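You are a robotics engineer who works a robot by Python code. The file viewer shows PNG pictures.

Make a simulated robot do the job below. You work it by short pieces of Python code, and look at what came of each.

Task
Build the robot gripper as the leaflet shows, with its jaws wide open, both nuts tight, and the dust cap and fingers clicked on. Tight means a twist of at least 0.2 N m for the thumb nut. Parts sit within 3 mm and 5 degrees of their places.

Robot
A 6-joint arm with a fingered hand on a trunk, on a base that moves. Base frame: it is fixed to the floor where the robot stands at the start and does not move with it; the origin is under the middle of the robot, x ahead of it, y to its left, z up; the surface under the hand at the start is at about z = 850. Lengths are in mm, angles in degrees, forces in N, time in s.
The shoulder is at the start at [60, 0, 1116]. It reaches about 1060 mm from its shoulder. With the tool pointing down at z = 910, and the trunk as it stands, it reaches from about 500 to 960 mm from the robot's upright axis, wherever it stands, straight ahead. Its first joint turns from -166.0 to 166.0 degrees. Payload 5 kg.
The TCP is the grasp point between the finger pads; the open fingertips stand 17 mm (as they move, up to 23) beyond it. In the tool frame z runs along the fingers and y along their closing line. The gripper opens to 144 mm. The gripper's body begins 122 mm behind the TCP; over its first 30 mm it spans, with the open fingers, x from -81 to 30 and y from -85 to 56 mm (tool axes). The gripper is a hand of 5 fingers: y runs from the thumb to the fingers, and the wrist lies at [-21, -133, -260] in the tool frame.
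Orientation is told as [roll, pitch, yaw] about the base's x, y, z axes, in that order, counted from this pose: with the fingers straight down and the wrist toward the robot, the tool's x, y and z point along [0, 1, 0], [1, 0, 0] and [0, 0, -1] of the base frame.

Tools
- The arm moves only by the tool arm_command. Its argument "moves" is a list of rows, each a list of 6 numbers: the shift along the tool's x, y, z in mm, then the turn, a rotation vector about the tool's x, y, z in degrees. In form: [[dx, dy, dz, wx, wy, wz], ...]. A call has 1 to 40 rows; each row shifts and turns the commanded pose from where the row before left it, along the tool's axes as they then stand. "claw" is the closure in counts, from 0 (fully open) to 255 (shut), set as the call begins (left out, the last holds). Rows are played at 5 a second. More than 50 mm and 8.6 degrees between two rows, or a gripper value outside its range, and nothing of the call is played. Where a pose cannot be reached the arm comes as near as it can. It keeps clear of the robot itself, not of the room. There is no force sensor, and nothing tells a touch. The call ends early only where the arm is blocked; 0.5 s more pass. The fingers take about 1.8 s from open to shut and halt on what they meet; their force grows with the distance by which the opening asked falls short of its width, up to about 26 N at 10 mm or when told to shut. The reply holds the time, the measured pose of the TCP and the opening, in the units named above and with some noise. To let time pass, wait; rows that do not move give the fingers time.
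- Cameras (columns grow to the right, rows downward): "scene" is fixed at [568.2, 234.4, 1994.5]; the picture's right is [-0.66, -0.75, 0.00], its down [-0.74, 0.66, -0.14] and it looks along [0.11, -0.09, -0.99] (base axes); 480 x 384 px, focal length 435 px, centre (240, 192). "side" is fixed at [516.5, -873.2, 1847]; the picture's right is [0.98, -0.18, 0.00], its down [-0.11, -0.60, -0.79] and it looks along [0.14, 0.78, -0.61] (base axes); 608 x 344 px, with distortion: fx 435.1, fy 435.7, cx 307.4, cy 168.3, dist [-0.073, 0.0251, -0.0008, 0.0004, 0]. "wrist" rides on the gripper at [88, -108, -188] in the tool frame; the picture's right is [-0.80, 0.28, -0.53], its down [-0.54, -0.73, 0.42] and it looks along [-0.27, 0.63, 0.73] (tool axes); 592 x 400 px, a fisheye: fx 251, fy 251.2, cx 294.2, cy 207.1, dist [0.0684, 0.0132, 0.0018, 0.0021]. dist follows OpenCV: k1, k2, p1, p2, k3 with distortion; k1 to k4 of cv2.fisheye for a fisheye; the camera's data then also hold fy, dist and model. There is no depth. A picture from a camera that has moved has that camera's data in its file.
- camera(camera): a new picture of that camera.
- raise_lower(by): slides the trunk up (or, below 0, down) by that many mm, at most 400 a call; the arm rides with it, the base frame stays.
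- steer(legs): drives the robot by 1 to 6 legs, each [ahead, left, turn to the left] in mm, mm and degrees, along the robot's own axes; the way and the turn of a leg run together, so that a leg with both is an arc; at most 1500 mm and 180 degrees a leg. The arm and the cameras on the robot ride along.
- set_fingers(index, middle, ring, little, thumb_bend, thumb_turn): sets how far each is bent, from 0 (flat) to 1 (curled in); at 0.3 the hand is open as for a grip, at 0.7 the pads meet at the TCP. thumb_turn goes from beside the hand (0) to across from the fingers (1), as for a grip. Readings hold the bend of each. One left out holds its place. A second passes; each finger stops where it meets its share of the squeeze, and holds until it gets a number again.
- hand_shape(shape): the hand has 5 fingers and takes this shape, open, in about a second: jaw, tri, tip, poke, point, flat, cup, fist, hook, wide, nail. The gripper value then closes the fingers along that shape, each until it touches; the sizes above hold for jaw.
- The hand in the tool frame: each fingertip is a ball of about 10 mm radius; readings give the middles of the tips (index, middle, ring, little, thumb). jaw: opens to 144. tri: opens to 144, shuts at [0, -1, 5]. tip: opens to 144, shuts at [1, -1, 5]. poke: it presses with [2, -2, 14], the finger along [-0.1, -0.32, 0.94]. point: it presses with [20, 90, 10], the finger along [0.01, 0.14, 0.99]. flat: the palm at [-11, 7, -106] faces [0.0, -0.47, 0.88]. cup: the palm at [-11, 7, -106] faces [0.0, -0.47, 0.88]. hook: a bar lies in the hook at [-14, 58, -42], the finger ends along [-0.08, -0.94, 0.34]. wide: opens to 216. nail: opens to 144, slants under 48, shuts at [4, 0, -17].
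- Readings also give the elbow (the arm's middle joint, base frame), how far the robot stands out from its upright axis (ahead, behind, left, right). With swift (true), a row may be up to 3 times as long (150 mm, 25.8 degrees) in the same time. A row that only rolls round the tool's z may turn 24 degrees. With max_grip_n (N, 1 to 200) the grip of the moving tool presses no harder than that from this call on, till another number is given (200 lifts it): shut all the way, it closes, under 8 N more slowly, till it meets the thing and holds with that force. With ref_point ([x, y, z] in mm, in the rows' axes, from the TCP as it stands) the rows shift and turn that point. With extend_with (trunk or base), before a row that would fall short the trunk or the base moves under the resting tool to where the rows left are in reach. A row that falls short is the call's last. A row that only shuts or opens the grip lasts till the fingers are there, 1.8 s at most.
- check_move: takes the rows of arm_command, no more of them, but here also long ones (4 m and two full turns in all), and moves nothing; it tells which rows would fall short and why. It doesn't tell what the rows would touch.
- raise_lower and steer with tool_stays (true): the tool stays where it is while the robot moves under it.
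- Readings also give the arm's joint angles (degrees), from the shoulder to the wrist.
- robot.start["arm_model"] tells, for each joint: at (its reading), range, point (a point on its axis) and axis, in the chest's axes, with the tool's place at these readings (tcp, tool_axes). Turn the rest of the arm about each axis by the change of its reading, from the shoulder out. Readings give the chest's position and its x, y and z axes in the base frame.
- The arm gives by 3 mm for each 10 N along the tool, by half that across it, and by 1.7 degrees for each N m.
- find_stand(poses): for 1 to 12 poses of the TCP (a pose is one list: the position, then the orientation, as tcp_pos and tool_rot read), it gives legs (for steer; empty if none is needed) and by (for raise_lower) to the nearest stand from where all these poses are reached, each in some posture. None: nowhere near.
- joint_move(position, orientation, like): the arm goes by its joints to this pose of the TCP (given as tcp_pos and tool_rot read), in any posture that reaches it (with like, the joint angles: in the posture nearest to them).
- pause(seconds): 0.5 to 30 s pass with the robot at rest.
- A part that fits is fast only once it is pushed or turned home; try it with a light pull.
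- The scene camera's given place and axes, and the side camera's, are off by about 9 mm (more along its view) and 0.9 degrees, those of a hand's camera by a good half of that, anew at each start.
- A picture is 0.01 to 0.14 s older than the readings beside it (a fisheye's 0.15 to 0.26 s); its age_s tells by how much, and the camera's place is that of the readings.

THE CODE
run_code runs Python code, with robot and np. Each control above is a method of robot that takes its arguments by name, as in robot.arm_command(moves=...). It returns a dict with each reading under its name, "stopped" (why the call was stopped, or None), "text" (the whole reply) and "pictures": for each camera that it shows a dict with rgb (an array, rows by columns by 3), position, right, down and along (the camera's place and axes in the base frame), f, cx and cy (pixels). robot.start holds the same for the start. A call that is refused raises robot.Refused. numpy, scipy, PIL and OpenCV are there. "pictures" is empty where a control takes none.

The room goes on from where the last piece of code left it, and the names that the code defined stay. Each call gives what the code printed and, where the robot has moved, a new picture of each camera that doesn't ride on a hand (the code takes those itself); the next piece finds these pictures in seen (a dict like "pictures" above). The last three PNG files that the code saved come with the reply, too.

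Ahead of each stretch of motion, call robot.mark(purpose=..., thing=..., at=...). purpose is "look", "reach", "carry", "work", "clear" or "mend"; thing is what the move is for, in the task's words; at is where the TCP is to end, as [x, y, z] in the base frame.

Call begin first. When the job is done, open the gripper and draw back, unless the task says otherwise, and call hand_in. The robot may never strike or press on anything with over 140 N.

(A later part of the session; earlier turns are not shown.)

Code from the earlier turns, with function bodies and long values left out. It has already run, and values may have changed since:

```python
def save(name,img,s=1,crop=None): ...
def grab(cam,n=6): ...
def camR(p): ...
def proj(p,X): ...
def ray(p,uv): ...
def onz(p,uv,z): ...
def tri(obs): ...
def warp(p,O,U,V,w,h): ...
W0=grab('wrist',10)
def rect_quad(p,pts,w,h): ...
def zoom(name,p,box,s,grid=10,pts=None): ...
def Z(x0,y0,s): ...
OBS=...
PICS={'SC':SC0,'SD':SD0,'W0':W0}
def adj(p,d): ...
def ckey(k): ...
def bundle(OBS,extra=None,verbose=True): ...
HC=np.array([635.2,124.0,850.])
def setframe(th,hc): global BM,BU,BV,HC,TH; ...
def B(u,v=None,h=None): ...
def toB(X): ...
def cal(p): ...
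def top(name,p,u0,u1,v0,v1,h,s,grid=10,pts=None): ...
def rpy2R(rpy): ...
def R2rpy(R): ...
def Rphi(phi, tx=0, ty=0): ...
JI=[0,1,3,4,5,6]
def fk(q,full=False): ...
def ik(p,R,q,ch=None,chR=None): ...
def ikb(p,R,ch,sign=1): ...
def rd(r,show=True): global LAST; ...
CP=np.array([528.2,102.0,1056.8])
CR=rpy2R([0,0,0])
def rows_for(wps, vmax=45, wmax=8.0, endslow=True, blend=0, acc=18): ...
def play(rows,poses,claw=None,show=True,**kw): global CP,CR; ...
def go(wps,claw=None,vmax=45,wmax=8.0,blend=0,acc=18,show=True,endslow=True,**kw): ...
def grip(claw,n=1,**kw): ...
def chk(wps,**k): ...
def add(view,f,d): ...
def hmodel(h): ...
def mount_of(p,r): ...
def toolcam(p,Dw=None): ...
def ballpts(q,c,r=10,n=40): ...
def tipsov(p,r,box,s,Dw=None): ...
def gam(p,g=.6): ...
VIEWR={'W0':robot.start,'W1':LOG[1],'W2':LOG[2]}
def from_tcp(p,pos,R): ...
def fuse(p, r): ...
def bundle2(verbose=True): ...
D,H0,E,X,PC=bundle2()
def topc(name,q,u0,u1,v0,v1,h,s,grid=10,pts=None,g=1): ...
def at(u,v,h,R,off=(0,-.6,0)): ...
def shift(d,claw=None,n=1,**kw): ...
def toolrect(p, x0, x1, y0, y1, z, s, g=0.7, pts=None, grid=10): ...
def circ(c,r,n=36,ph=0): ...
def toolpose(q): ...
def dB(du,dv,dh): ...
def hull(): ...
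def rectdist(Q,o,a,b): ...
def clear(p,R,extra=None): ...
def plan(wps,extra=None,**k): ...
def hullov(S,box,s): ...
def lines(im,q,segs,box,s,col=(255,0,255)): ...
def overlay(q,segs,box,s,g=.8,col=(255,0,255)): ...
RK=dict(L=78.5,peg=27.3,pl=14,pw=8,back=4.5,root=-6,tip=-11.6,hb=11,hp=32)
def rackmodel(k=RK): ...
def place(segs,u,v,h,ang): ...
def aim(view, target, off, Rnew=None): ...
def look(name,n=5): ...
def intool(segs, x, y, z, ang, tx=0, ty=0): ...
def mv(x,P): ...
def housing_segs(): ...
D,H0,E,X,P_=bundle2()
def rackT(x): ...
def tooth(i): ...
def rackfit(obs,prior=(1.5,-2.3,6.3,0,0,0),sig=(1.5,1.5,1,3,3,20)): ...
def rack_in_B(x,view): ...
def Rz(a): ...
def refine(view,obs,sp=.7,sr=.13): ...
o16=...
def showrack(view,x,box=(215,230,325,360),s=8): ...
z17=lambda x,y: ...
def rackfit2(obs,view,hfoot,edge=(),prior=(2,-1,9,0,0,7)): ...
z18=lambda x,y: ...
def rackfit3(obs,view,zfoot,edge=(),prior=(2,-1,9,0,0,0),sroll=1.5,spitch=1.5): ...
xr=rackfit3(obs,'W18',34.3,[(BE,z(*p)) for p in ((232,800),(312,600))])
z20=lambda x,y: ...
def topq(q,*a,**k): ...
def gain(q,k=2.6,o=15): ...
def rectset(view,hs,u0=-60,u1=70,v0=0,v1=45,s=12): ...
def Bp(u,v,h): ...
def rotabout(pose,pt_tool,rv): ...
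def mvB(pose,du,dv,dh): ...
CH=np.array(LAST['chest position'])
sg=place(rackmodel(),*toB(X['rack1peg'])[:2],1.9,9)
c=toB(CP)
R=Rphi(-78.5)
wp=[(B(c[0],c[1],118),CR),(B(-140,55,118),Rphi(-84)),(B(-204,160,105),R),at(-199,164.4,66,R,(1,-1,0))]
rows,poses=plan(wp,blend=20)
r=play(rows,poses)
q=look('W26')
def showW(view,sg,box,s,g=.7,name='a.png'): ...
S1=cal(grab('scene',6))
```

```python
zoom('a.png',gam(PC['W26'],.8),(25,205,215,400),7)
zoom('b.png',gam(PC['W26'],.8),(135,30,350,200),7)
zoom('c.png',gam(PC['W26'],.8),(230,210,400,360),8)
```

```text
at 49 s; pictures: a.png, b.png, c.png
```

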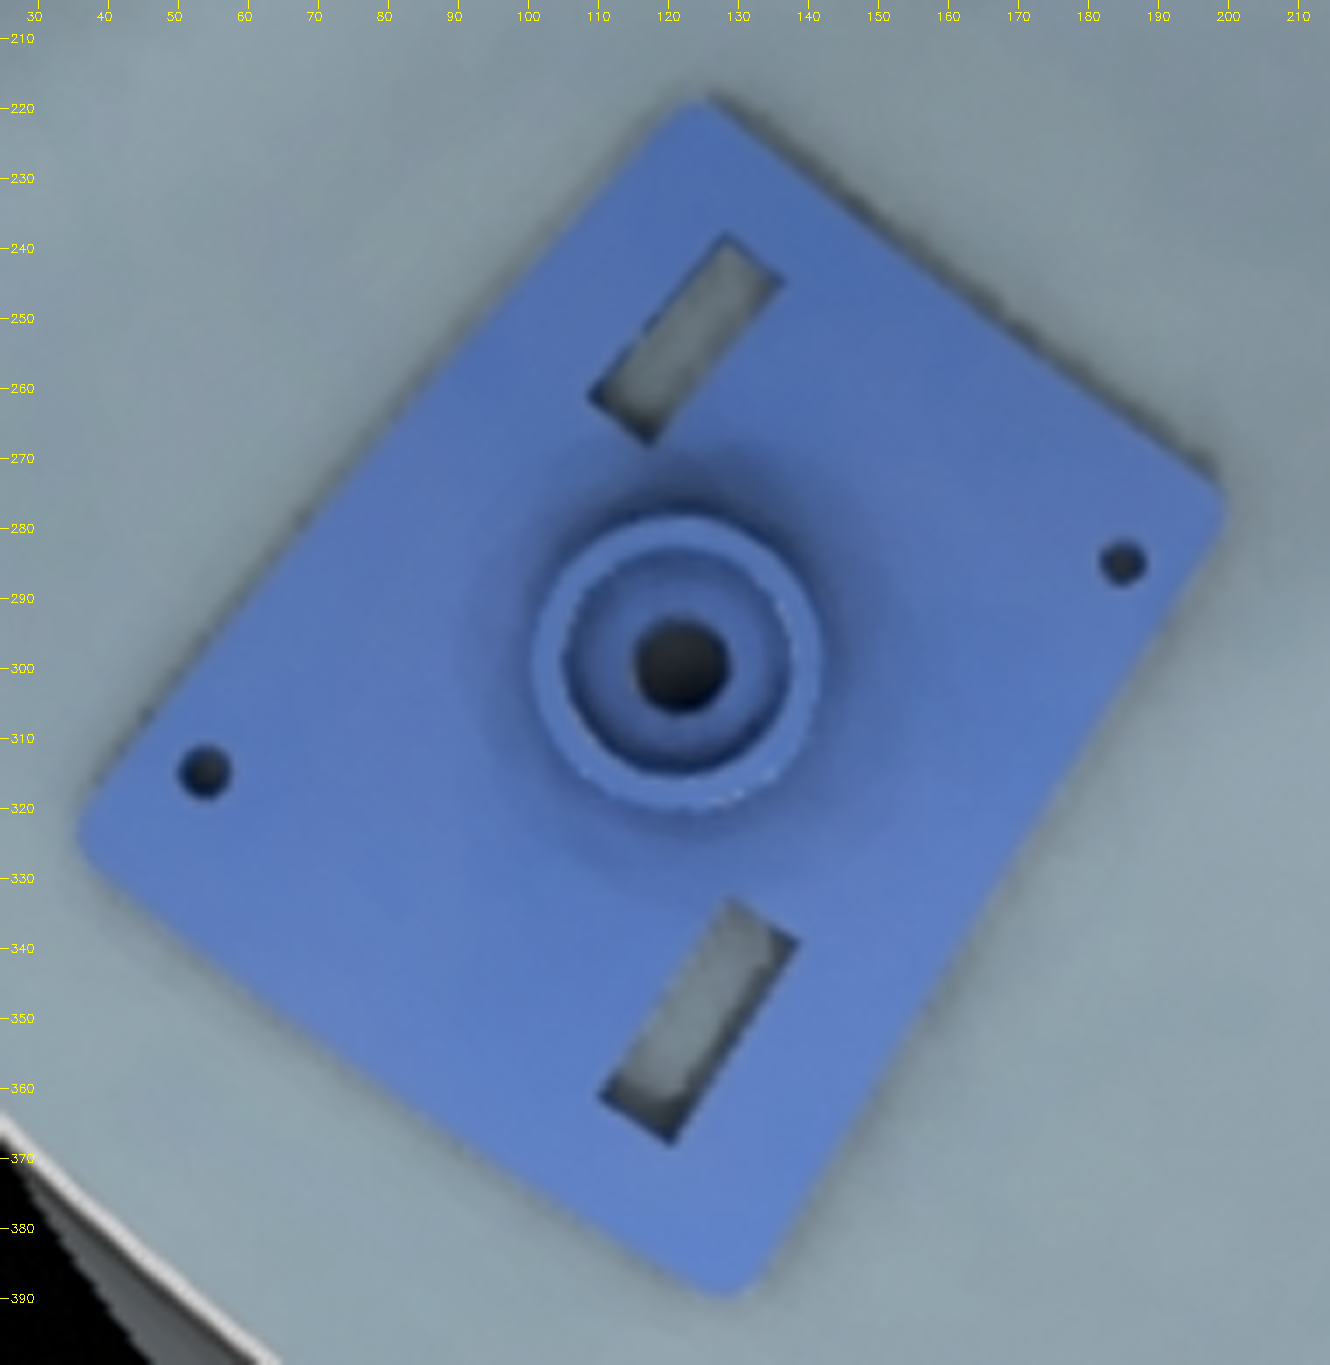

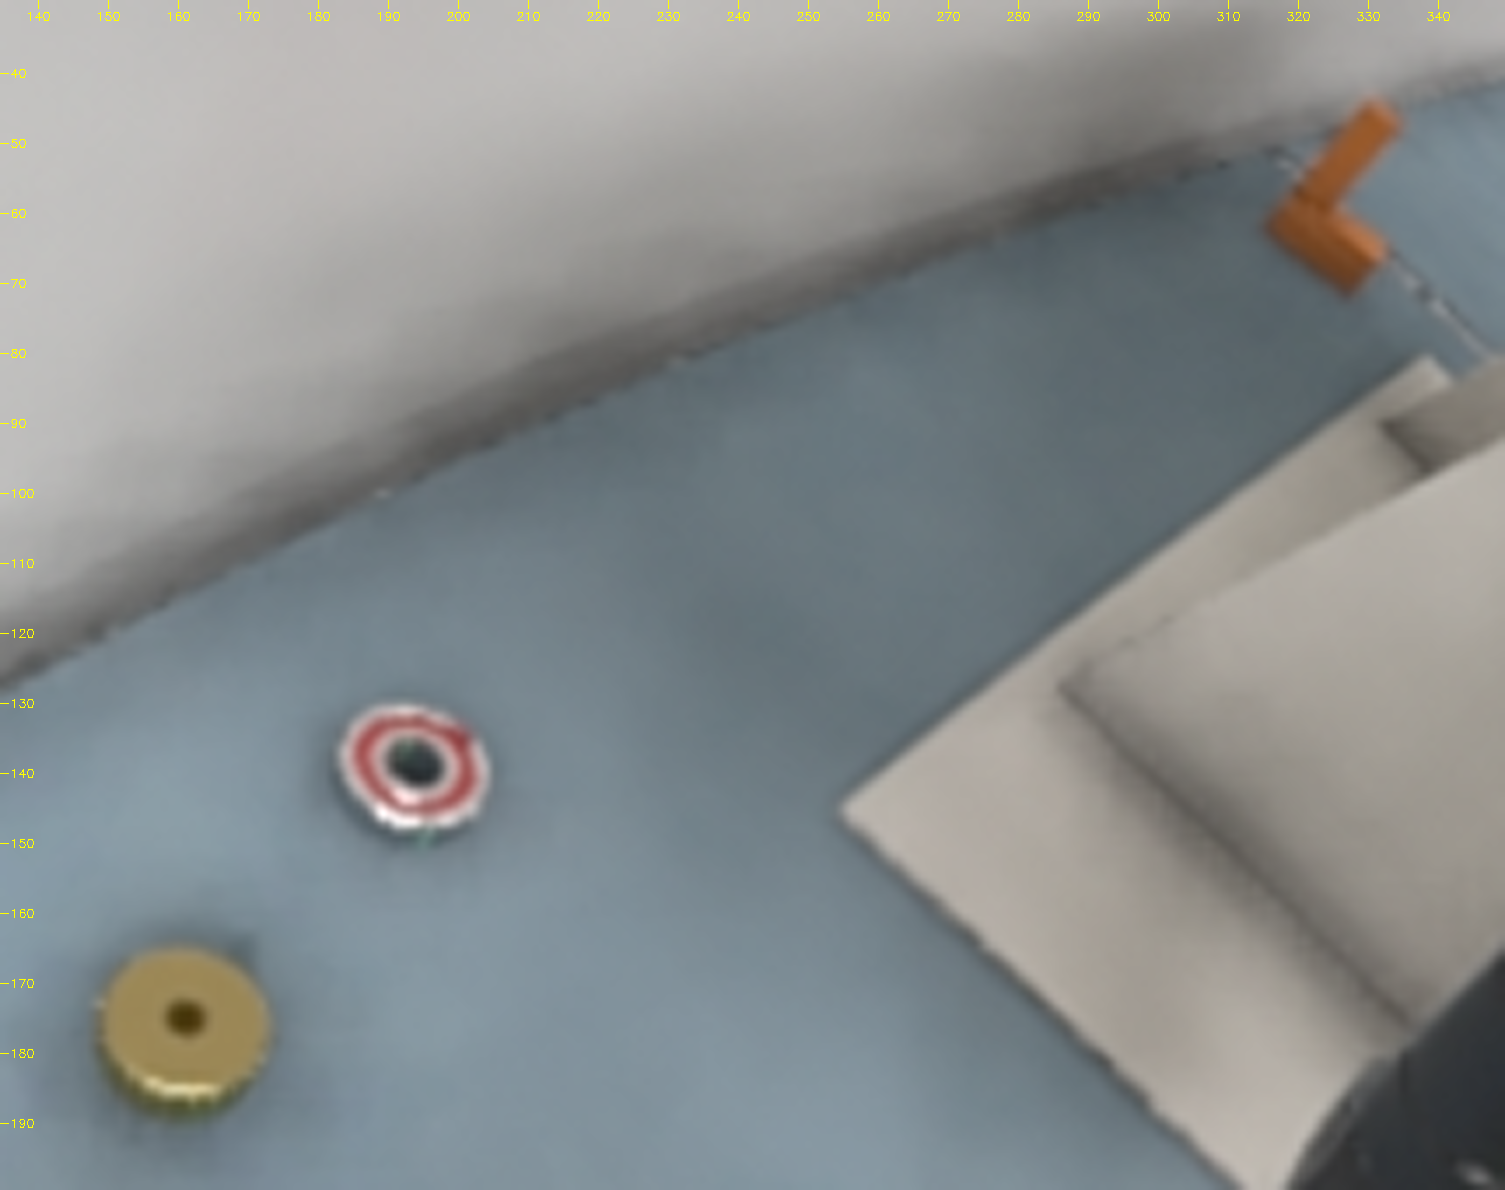

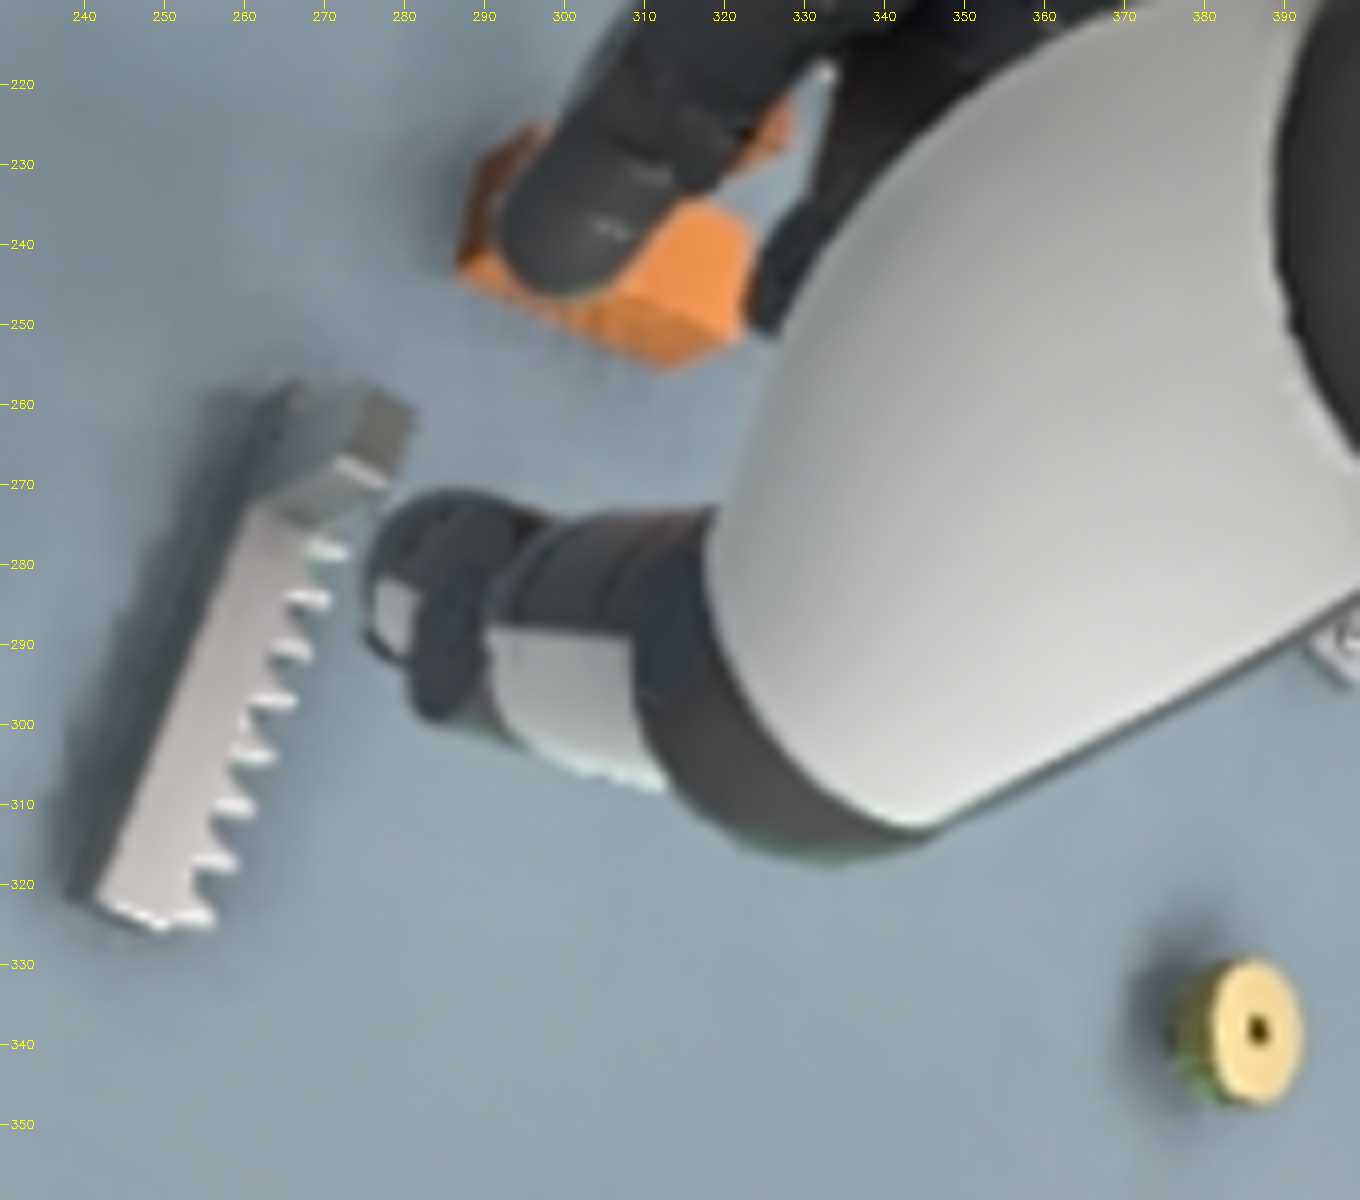

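```python
add('W26',Z(25,205,7),dict(covLB=(205,772),covRF=(1123,563),boss=(677,663),sl1=(726,231),sl2=(786,281),sl3=(650,449),sl4=(585,396),sl5=(730,897),sl6=(801,941),sl7=(669,1148),sl8=(595,1097)))
add('W26',Z(135,30,7),dict(bear=(415,763),nutB=(185,1018),leafKL=(836,808),fin2top=(1387,110)))
add('W26',Z(230,210,8),dict(nutA=(1259,1030),rack1peg=(379,431)))
add('W9',Z(20,290,3.5),dict(boss=(356,365),sl1=(433,132),sl2=(458,161),sl3=(366,237),sl4=(341,202)))
add('SC',Z(90,130,6),dict(boss=(203,1049)))
add('SD',Z(270,110,10),dict(boss=(79,350)))
OBS['rack1peg'].pop('W9');OBS['rack1peg'].pop('SC')
PICS['W26']=fuse(W26,VIEWR['W26'])
for k in o16:OBS[k]['W16']=o16[k]
PICS['W16']=fuse(W16,VIEWR['W16'])
HC_old=HC.copy();H_old=H0.copy()
D,H0,E,X,P_=bundle2();PC.update(P_)
setframe(np.radians(H0[2]),[H0[0],H0[1],850]);TC=toolcam(W0)
for n in X:
    if n not in hmodel(H0):print(n,toB(X[n]))
p,R=toolpose(PC['W26']);print('tool',toB(p),'cmd',toB(CP))
pg=toB(X['rack1peg'])
showW('W26',place(rackmodel(),pg[0],pg[1],pg[2]-34,11.5),(230,240,310,345),9)
```

```text
[[  3.87   0.1   -9.21  -0.15   0.43  -0.45]
 [ -1.15  -3.12   0.35  -0.26   0.18   0.06]
 [ -3.49  -2.35 -10.32  -0.79   0.32   0.07]] 
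sd wrist [0.63 0.69 1.3  0.09 0.09 0.1 ]
[[ 0.27  0.09  0.14 -0.08  0.05 -0.01]
 [ 0.11  0.17 -0.14 -0.03 -0.05 -0.02]
 [-0.53  0.54  0.    0.1  -0.02 -0.03]
 [-0.36  0.    0.22  0.   -0.07  0.02]
 [ 0.57 -0.69 -1.6   0.07 -0.05  0.01]
 [-0.27 -0.12  0.12  0.    0.04 -0.03]
 [-0.52 -0.43  0.4  -0.   -0.01  0.04]
 [ 0.36  0.54  0.16 -0.12  0.06 -0.01]
 [-0.24 -0.24 -0.08 -0.02  0.04  0.07]]
cx,cy,th,hb,bu0,bu1,bv,hr,cv_,hp,su,sv,hs,qu,qv,hq,pu,pv,hpl
 [626.97 124.11 -55.04  48.16  22.71  55.22  15.12  48.27  32.13  47.5   45.77  39.97  64.11  71.88  51.7    7.81  79.67  59.64   4.66]
tips [array([ 0.2, -0.1]), array([-0.3,  0.1]), array([1.1, 0.4]), array([ 2.8, -0.8])]
  res leafBL W1 [ 1.  -0.4]
  res LTR W14 [-0.2 -0.7]
  res LBL W0 [ 0.1 -0.7]
  res scrLF W1 [-0.2  0.8]
nutA [-169.4  -42.2   16.2]
nutB [-203.6  319.6   16.9]
bear [-130.5  336.9    8.7]
cap [-306.3  -47.1   14.9]
pinion [143.7 -11.1  33.7]
covRF [-268.8  223.     5.6]
covLB [-368.3  292.8    5.8]
leafBL [-56.8  89.4   4.8]
leafKL [-57.1 281.4   1.3]
leafTL [-56.8 240.2 264.1]
leafTR [361.9 240.6 265.2]
leafBR [364.8  91.3   6.2]
fin2top [358.2 357.   64.6]
fin1top [-136.1  154.9   66.6]
rack1peg [-198.8  165.7   35.7]
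rack2peg [-134.3  271.9   36.6]
boss [-318.7  258.1   14.8]
sl1 [-272.8  294.3    8.3]
sl2 [-271.2  284.5    3.9]
sl3 [-300.8  281.     5. ]
sl4 [-301.6  291.6    6. ]
tool [-196.1  161.    65.2] cmd [-198.2  163.1   66. ]
at 49 s; pictures: a.png
```

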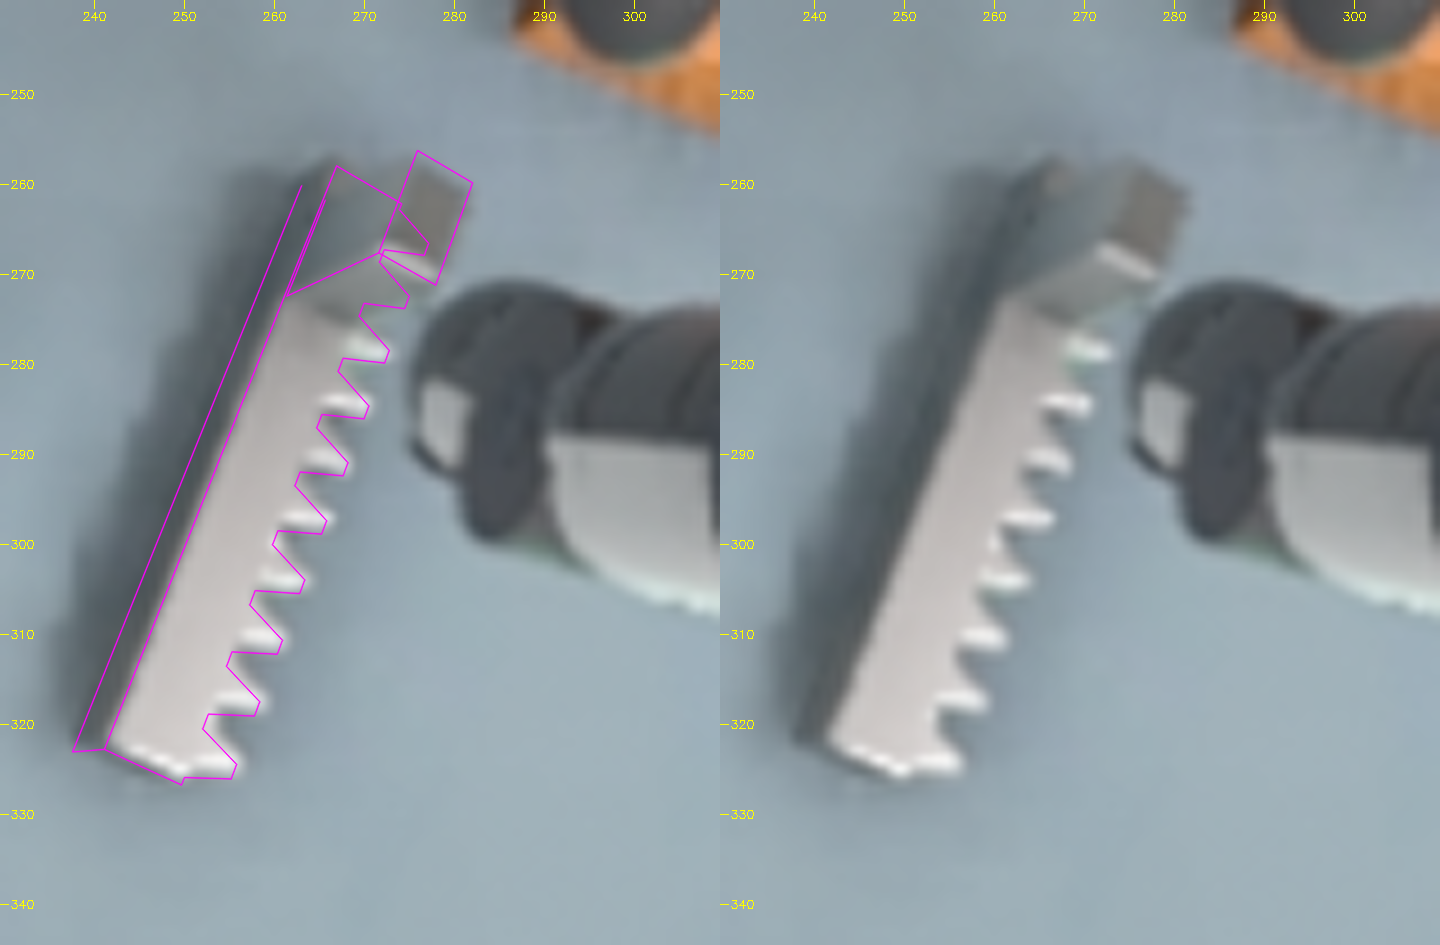

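```python
RK.update(hb=10.8)
t=aim('W26',B(pg[0],pg[1],31.0),(1.2,-1.2,0),Rz(.3)@CR)
r=go([(t[0]+[0,0,20],t[1]),t],vmax=15,acc=8)
q=look('W27')
sg=[rackT(np.array([1.2,-1.2,31-1.7-25,0,0,0]))(S) for S in rackmodel()]
save('a.png',overlay(toolcam(W27),sg,(235,220,325,340),8))
```

```text
t 50.7 B [-197.6  166.4   30.9] phi -78.1 rp [-0.1, -0.1] w 30.6 q [-43.8, 40.0, 0.0, 68.0, -64.6, 87.8, 72.9] stop None
   err(B) meas-cmd [ 1.8 -0.5 -0.9] rot(tool) [-0.1 -0.1 -0. ]
at 51 s; pictures: scene, side, a.png
```

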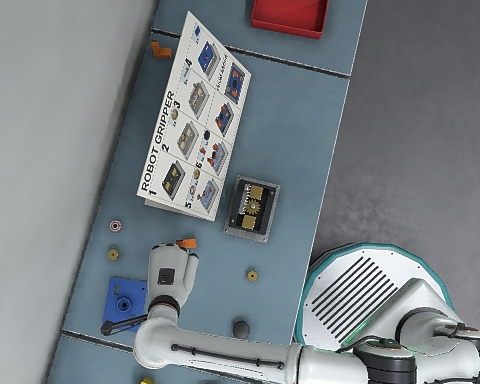

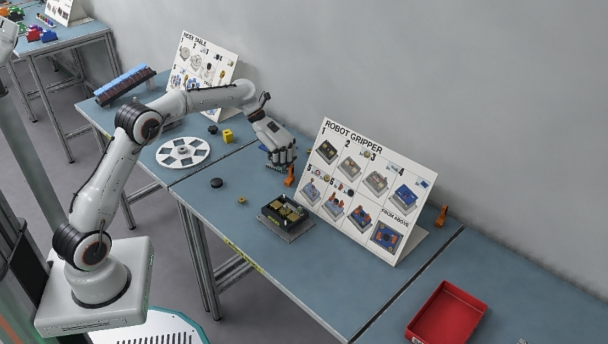

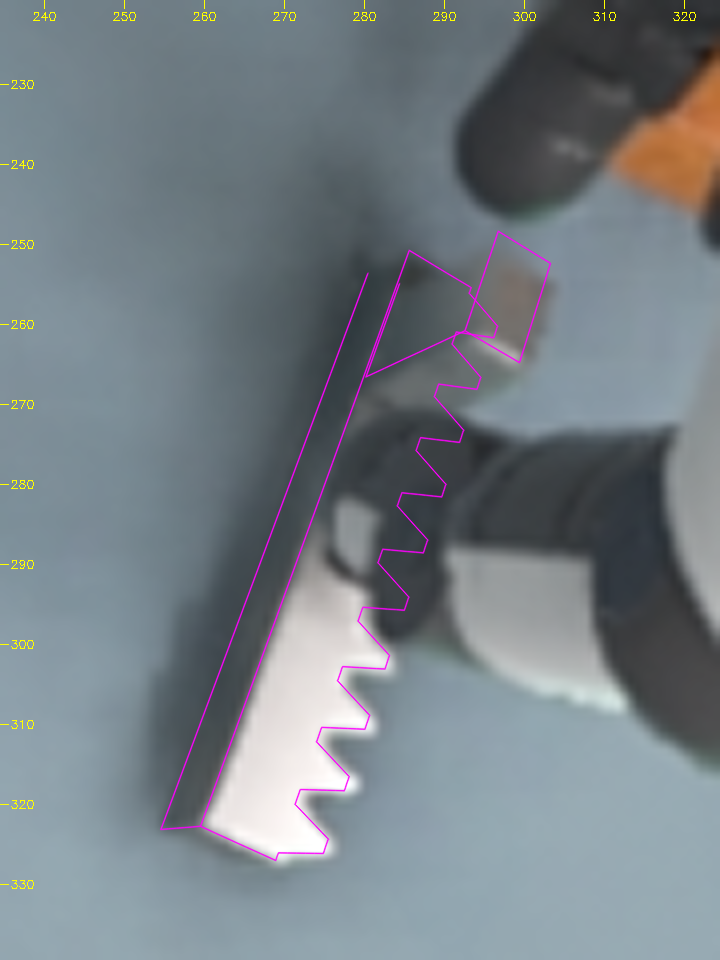

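```python
r=grip(255,5,max_grip_n=13)
q=look('W28')
robot.mark(purpose='carry',thing='rack',at=B(-44,-27,68).tolist())
r=go([(dB(0,0,30),CR)],vmax=12,acc=5);print(r['fingertips'])
q=look('W29')
save('a.png',np.hstack([overlay(toolcam(w),sg,(245,230,325,340),9,.7) for w in (W28,W29)]))
```

```text
t 53.2 B [-197.8  166.9   30.7] phi -78.1 rp [-0.1, -0.1] w 9.0 q [-43.8, 40.0, 0.0, 68.0, -64.6, 87.8, 72.9] stop None
   err(B) meas-cmd [ 1.7 -0.1 -1.1] rot(tool) [-0.1 -0.1 -0. ]
   tips [1.5, 13.2, 6.2] [0.4, -17.7, 4.0] bend [0.68, 1.0, 1.0, 1.0, 0.67, 1.0]
t 54.5 B [-197.8  167.7   61.7] phi -78.1 rp [-0.1, -0.1] w 9.5 q [-43.8, 38.9, 0.0, 65.5, -65.5, 91.4, 69.2] stop None
   err(B) meas-cmd [ 1.7  0.8 -0.1] rot(tool) [-0.1 -0.1 -0. ]
[[1.5, 13.2, 6.2], [-12.0, -2.2, -82.7], [-35.4, -6.9, -92.7], [-52.9, -6.8, -99.9], [0.4, -17.7, 4.0]]
at 54 s; pictures: scene, side, a.png
```

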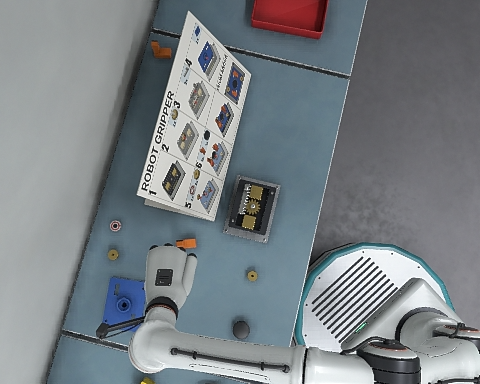

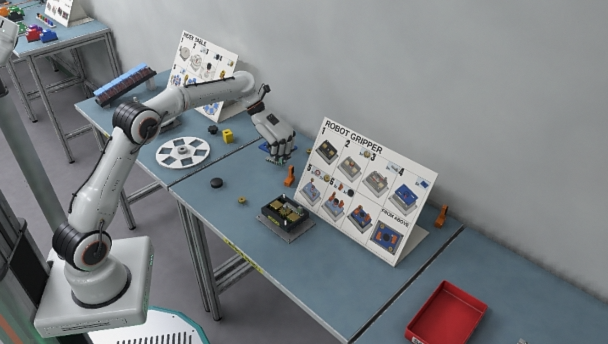

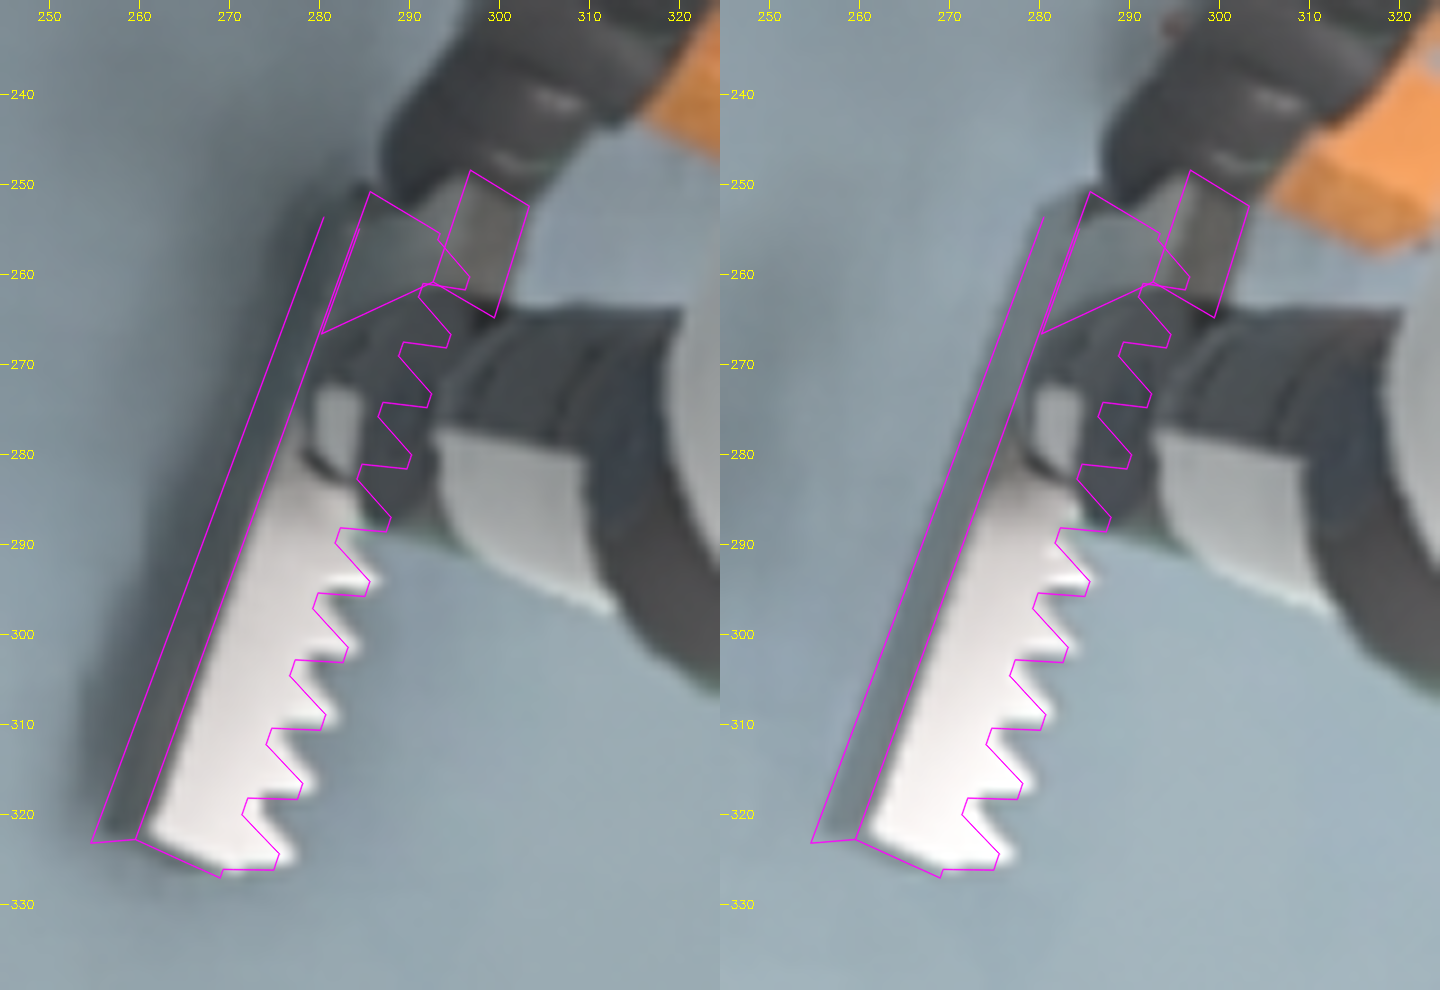

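```python
xr=np.array([.7,-.8,4.2,0,0,-.7])
Rf=Rphi(89.3);foot=rackT(xr)([0,0,0])
lvl=(B(-42.2,-25.3,52.0)-Rf@foot,Rf)
hov=rotabout(lvl,(-10.3,0,29.2),(0,-7,0))
wp=[(B(-198,155,115),Rphi(-68)),(B(-150,30,128),Rphi(15)),(B(-60,-28,118),Rphi(84,0,-5)),(hov[0]+[0,0,14],hov[1]),hov]
rows,poses=plan(wp,blend=15,vmax=32,wmax=7.5,acc=10)
qq=np.array(LAST['joint angles'])[JI]
for p,R in poses[::3]+poses[-1:]:
    qq,e=ik(p,R,qq);print(toB(p),qq,round(e,1))
```

```text
26 rows; leaflet 72 at row 6 [-38.  44. -45.] wall 146 at row 0 [ 100. -135. -215.]
   every row is in reach
fingertips at the last pose, as now bent (base frame): [[573.0, 153.0, 923.0], [583.0, 141.0, 1013.0], [604.0, 150.0, 1026.0], [617.0, 159.0, 1035.0], [590.0, 129.0, 925.0]]
[-199.2  164.8   71.3] [-43.8  37.8  66.1 -65.   90.6  67.9] 0.0
[-193.2  142.4  116.3] [-42.2  25.8  78.3 -59.3  76.6  58.5] 0.0
[-180.4  109.1  119.8] [-37.4  14.   94.1 -46.5  54.3  42.7] 0.0
[-167.5   75.7  123.2] [-30.1   6.5 103.1 -21.5  39.9   7.4] 0.0
[-154.7   42.3  126.7] [-21.8   3.4 106.2   9.   42.7 -43.6] 0.0
[-131.8   18.3  126. ] [-13.8   5.9 103.6  21.1  58.4 -84.9] 0.0
[-103.    -0.3  122.8] [  -8.    11.7   96.8   18.3   77.9 -116. ] 0.0
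[-74.2 -18.8 119.6] [  -4.8   18.6   88.1    7.9   97.8 -143.1] 0.0
[-43.5 -28.1  89.4] [  -2.7   24.7   83.6    0.2  107.2 -164.2] 0.0
[-43.  -28.1  79.7] [  -2.7   25.1   84.3    0.9  105.8 -164.3] 0.0
at 54 s; pictures: scene, side
```

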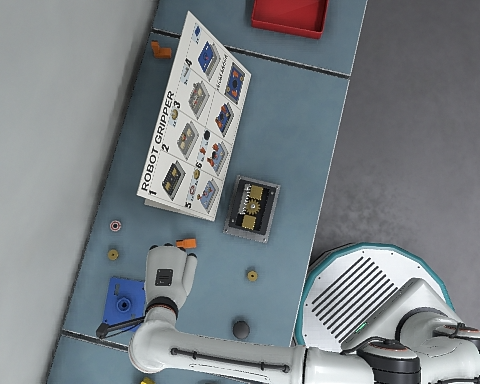

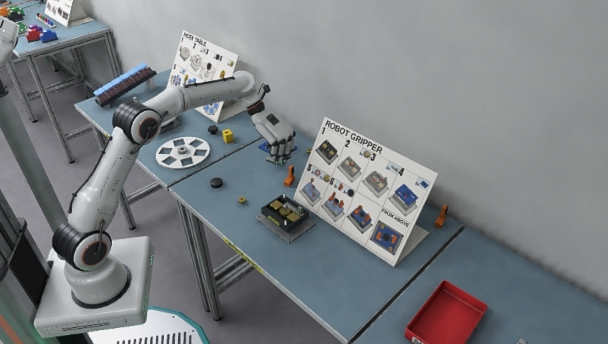

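```python
r=play(rows,poses);print(r['fingertips'])
q=look('W30',10)
showrack('W30',xr,(215,225,335,375),7)
```

```text
t 60.1 B [-41.  -27.3  79.8] phi 89.0 rp [-7.0, -0.3] w 9.6 q [-2.3, 25.3, 0.0, 84.1, 0.8, 106.3, -164.6] stop None
   err(B) meas-cmd [2.  0.8 0.1] rot(tool) [-0.3 -0.   0.3]
[[1.5, 13.2, 6.2], [-12.0, -2.2, -82.7], [-35.9, -6.9, -93.3], [-52.8, -7.0, -100.9], [0.8, -16.6, 4.2]]
at 60 s; pictures: scene, side, a.png
```

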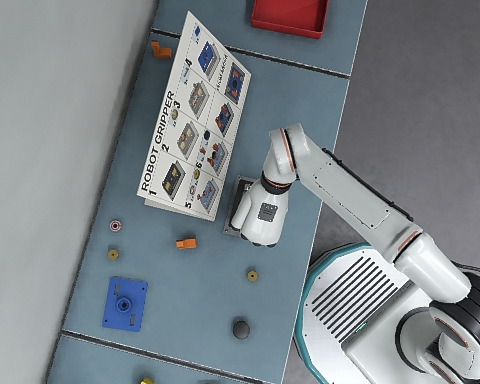

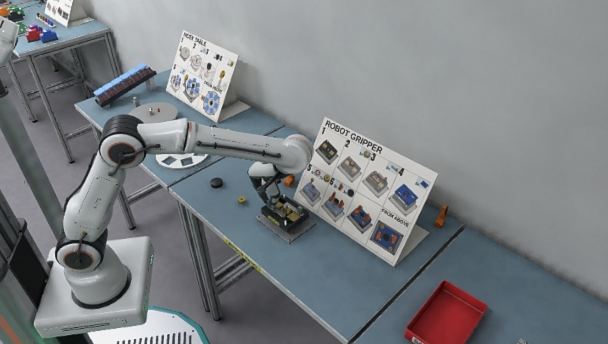

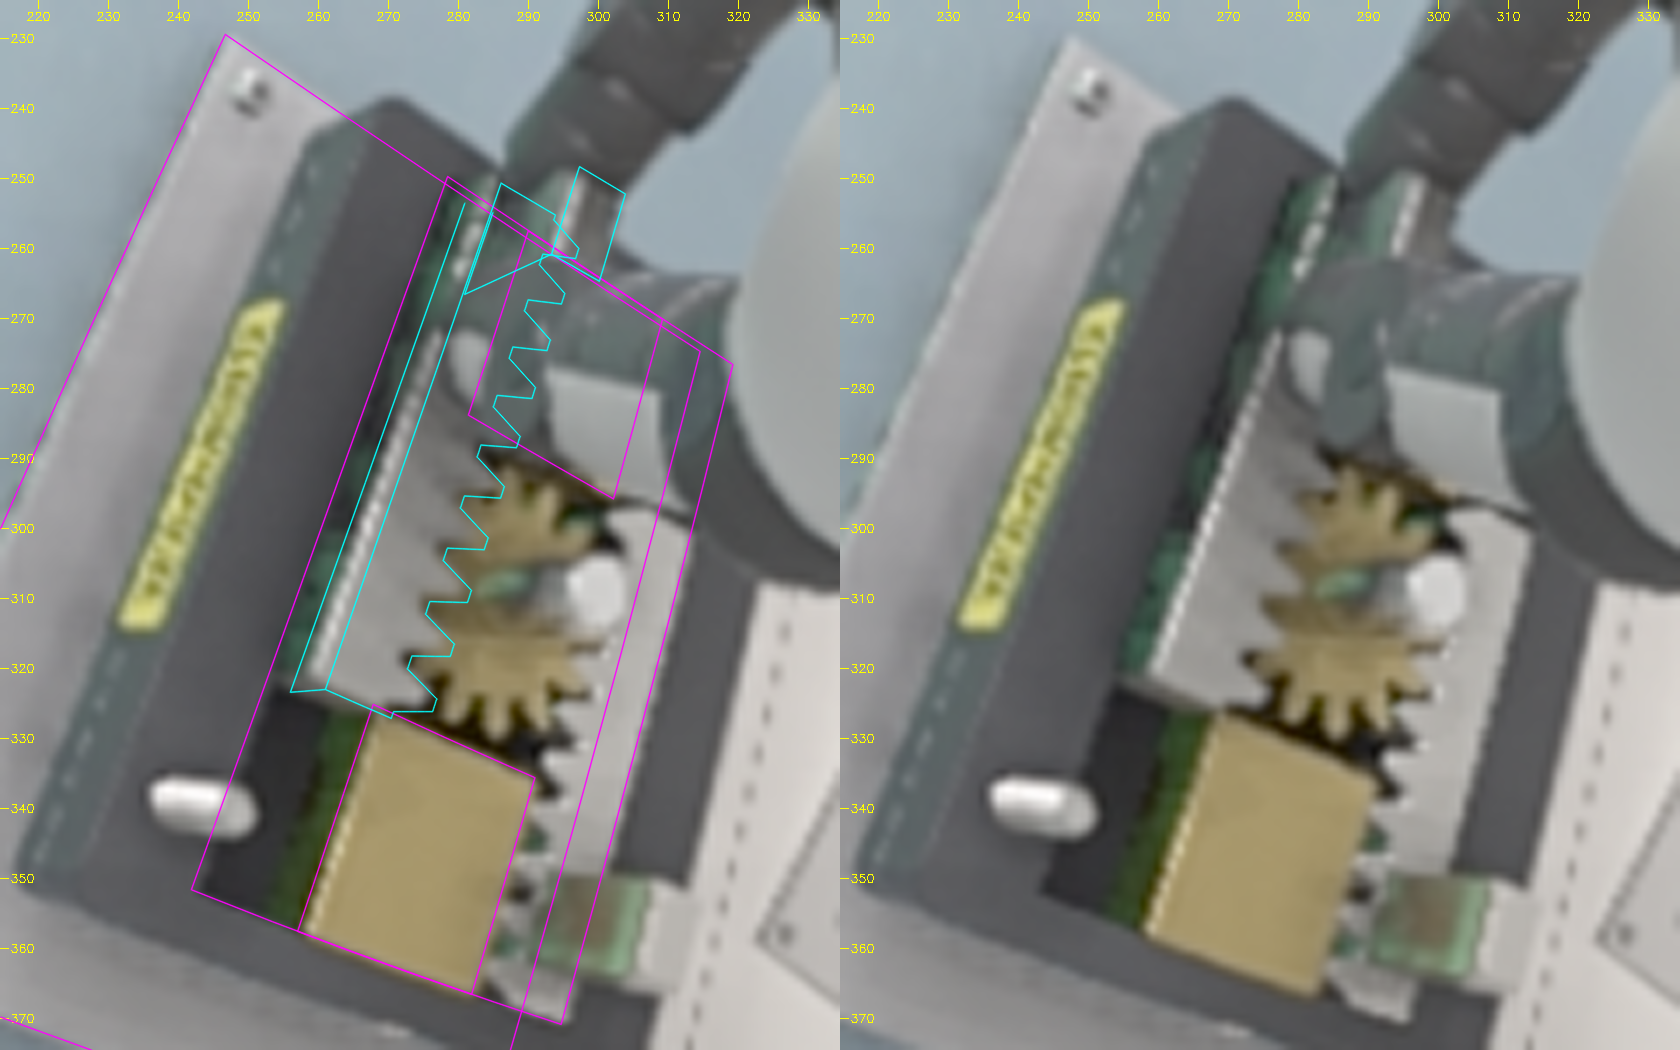

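```python
z30=lambda x,y:Z(215,225,7)(x-840,y)
o30={k:z30(*p) for k,p in dict(RBL=(1219,708),RTL=(1378,781),RTR=(1315,997),RBR=(1142,933),cBR=(1038,892),studF=(1079,816),scrLF=(1092,97),pLF=(1069,35)).items()}
refine('W30',o30)
save('a.png',zoom(None,gam(PC['W30'],.7),(248,243,312,332),13))
def rectset(view,hs,u0=-60,u1=70,v0=0,v1=45,s=12):
    return np.vstack([topc(None,gain(PC[view],k),u0,u1,v0,v1,h,s,10) for h,k in hs])
save('b.png',rectset('W30',[(61,1.3),(47.7,1.6)],-70,60,-42,22,10))
```

```text
W30 corr [-0.6 -0.5 -0.2  0.   0.   0. ] res 0.9950969035850505 tool [-41.1 -28.1  79.4] cmd [-43.  -28.1  79.7]
at 60 s; pictures: a.png, b.png
```

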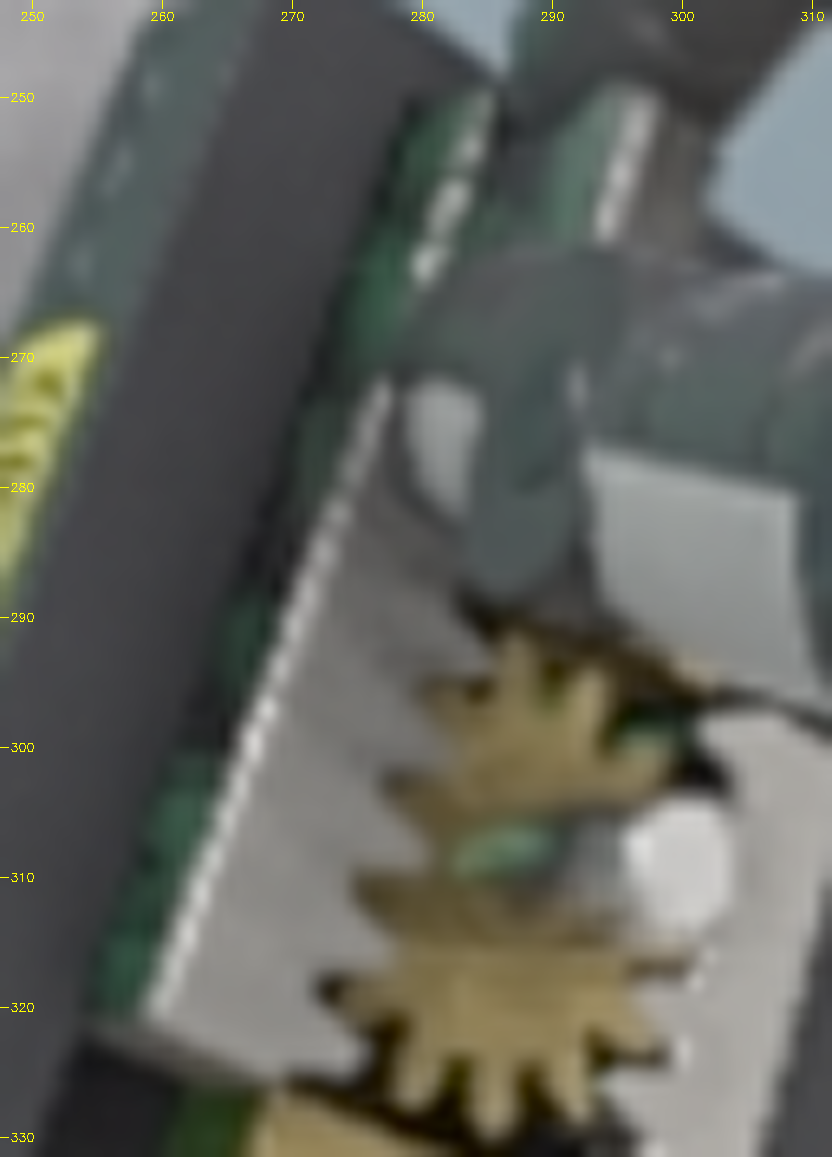

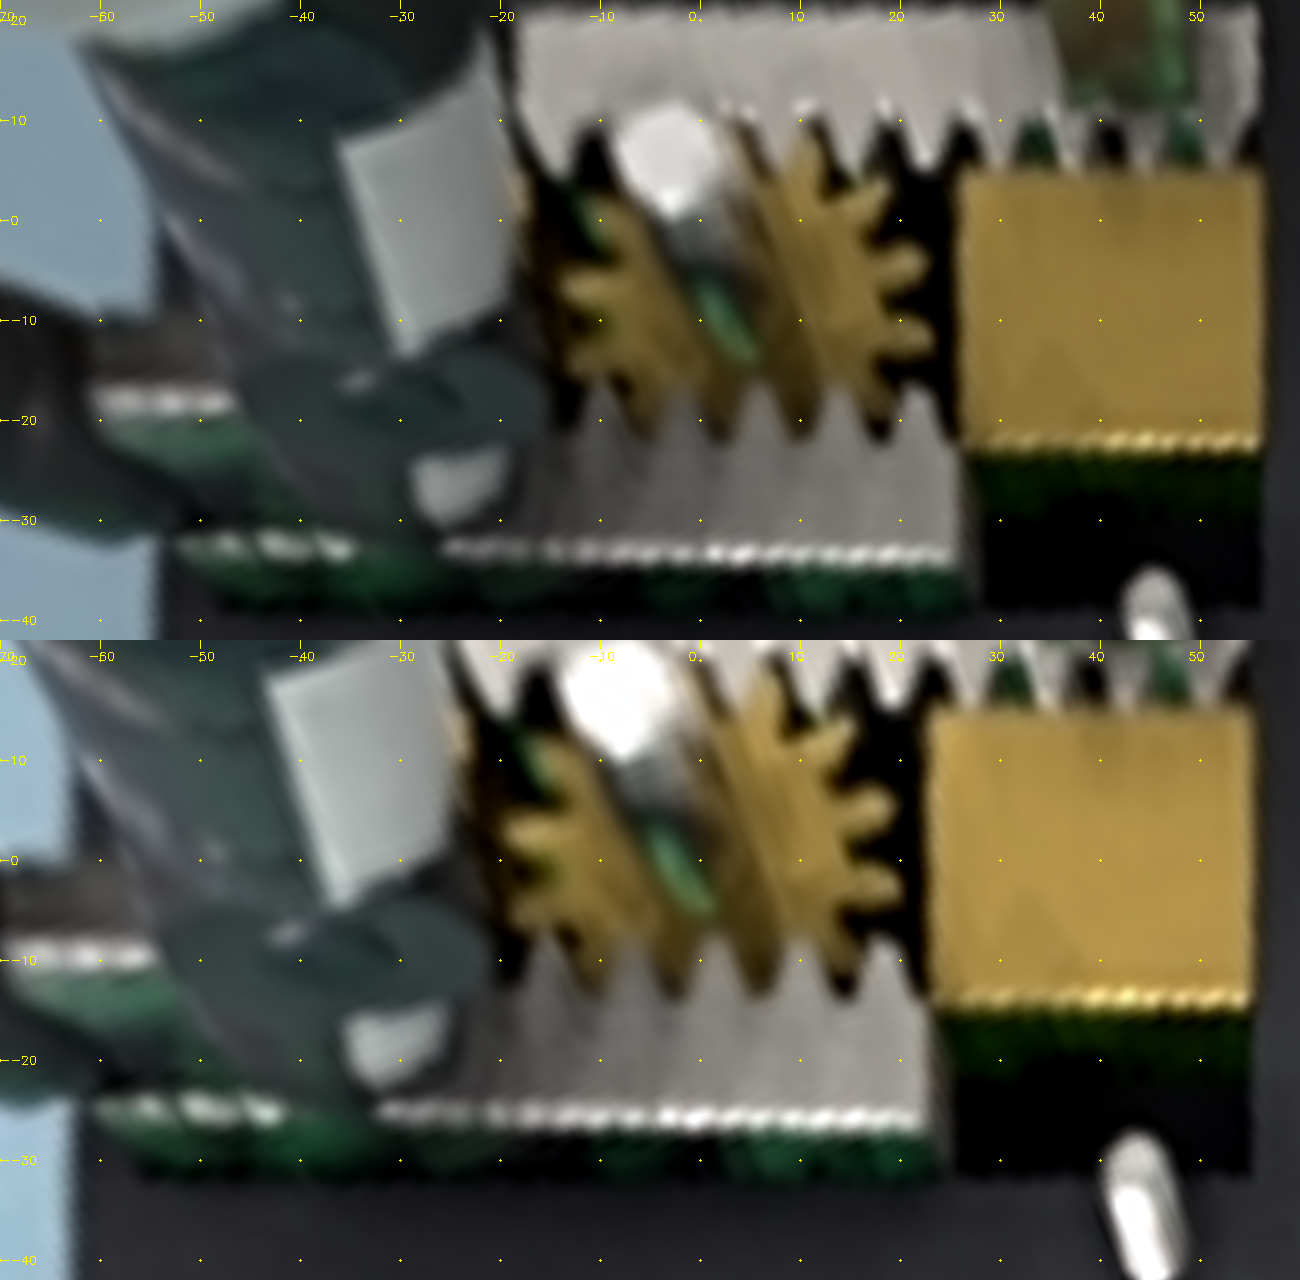

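```python
base=(CP.copy(),CR.copy())
t1=mvB(base,-1.2,2.0,-.5);t2=mvB(base,-1.2,2.0,-3.1);t3=mvB(t2,0,-3.4,0)
t4=rotabout(mvB(t3,0,.2,0),(6,0,29.2),(0,3.5,0))
t5=rotabout(mvB(t3,0,.5,-.6),(6,0,29.2),(0,7,0))
t6=mvB(t5,0,.4,-3.5)
r=go([t1,t2,t3,t4,t5,t6],vmax=3.5,wmax=2,acc=3.5);print(r['fingertips'])
q=look('W31',10)
showrack('W31',xr,(215,225,335,375),7)
```

```text
t 62.1 B [-42.4 -26.   71.9] phi 89.2 rp [-0.1, -0.1] w 9.7 q [-4.2, 30.4, 0.0, 77.5, -5.4, 112.8, -161.5] stop None
   err(B) meas-cmd [ 1.8 -1.  -0.1] rot(tool) [-0.1 -0.1  0.1]
[[1.5, 13.2, 6.2], [-12.0, -2.2, -82.7], [-35.9, -6.9, -93.3], [-52.8, -7.0, -100.9], [0.8, -16.6, 4.2]]
at 62 s; pictures: scene, side, a.png
```

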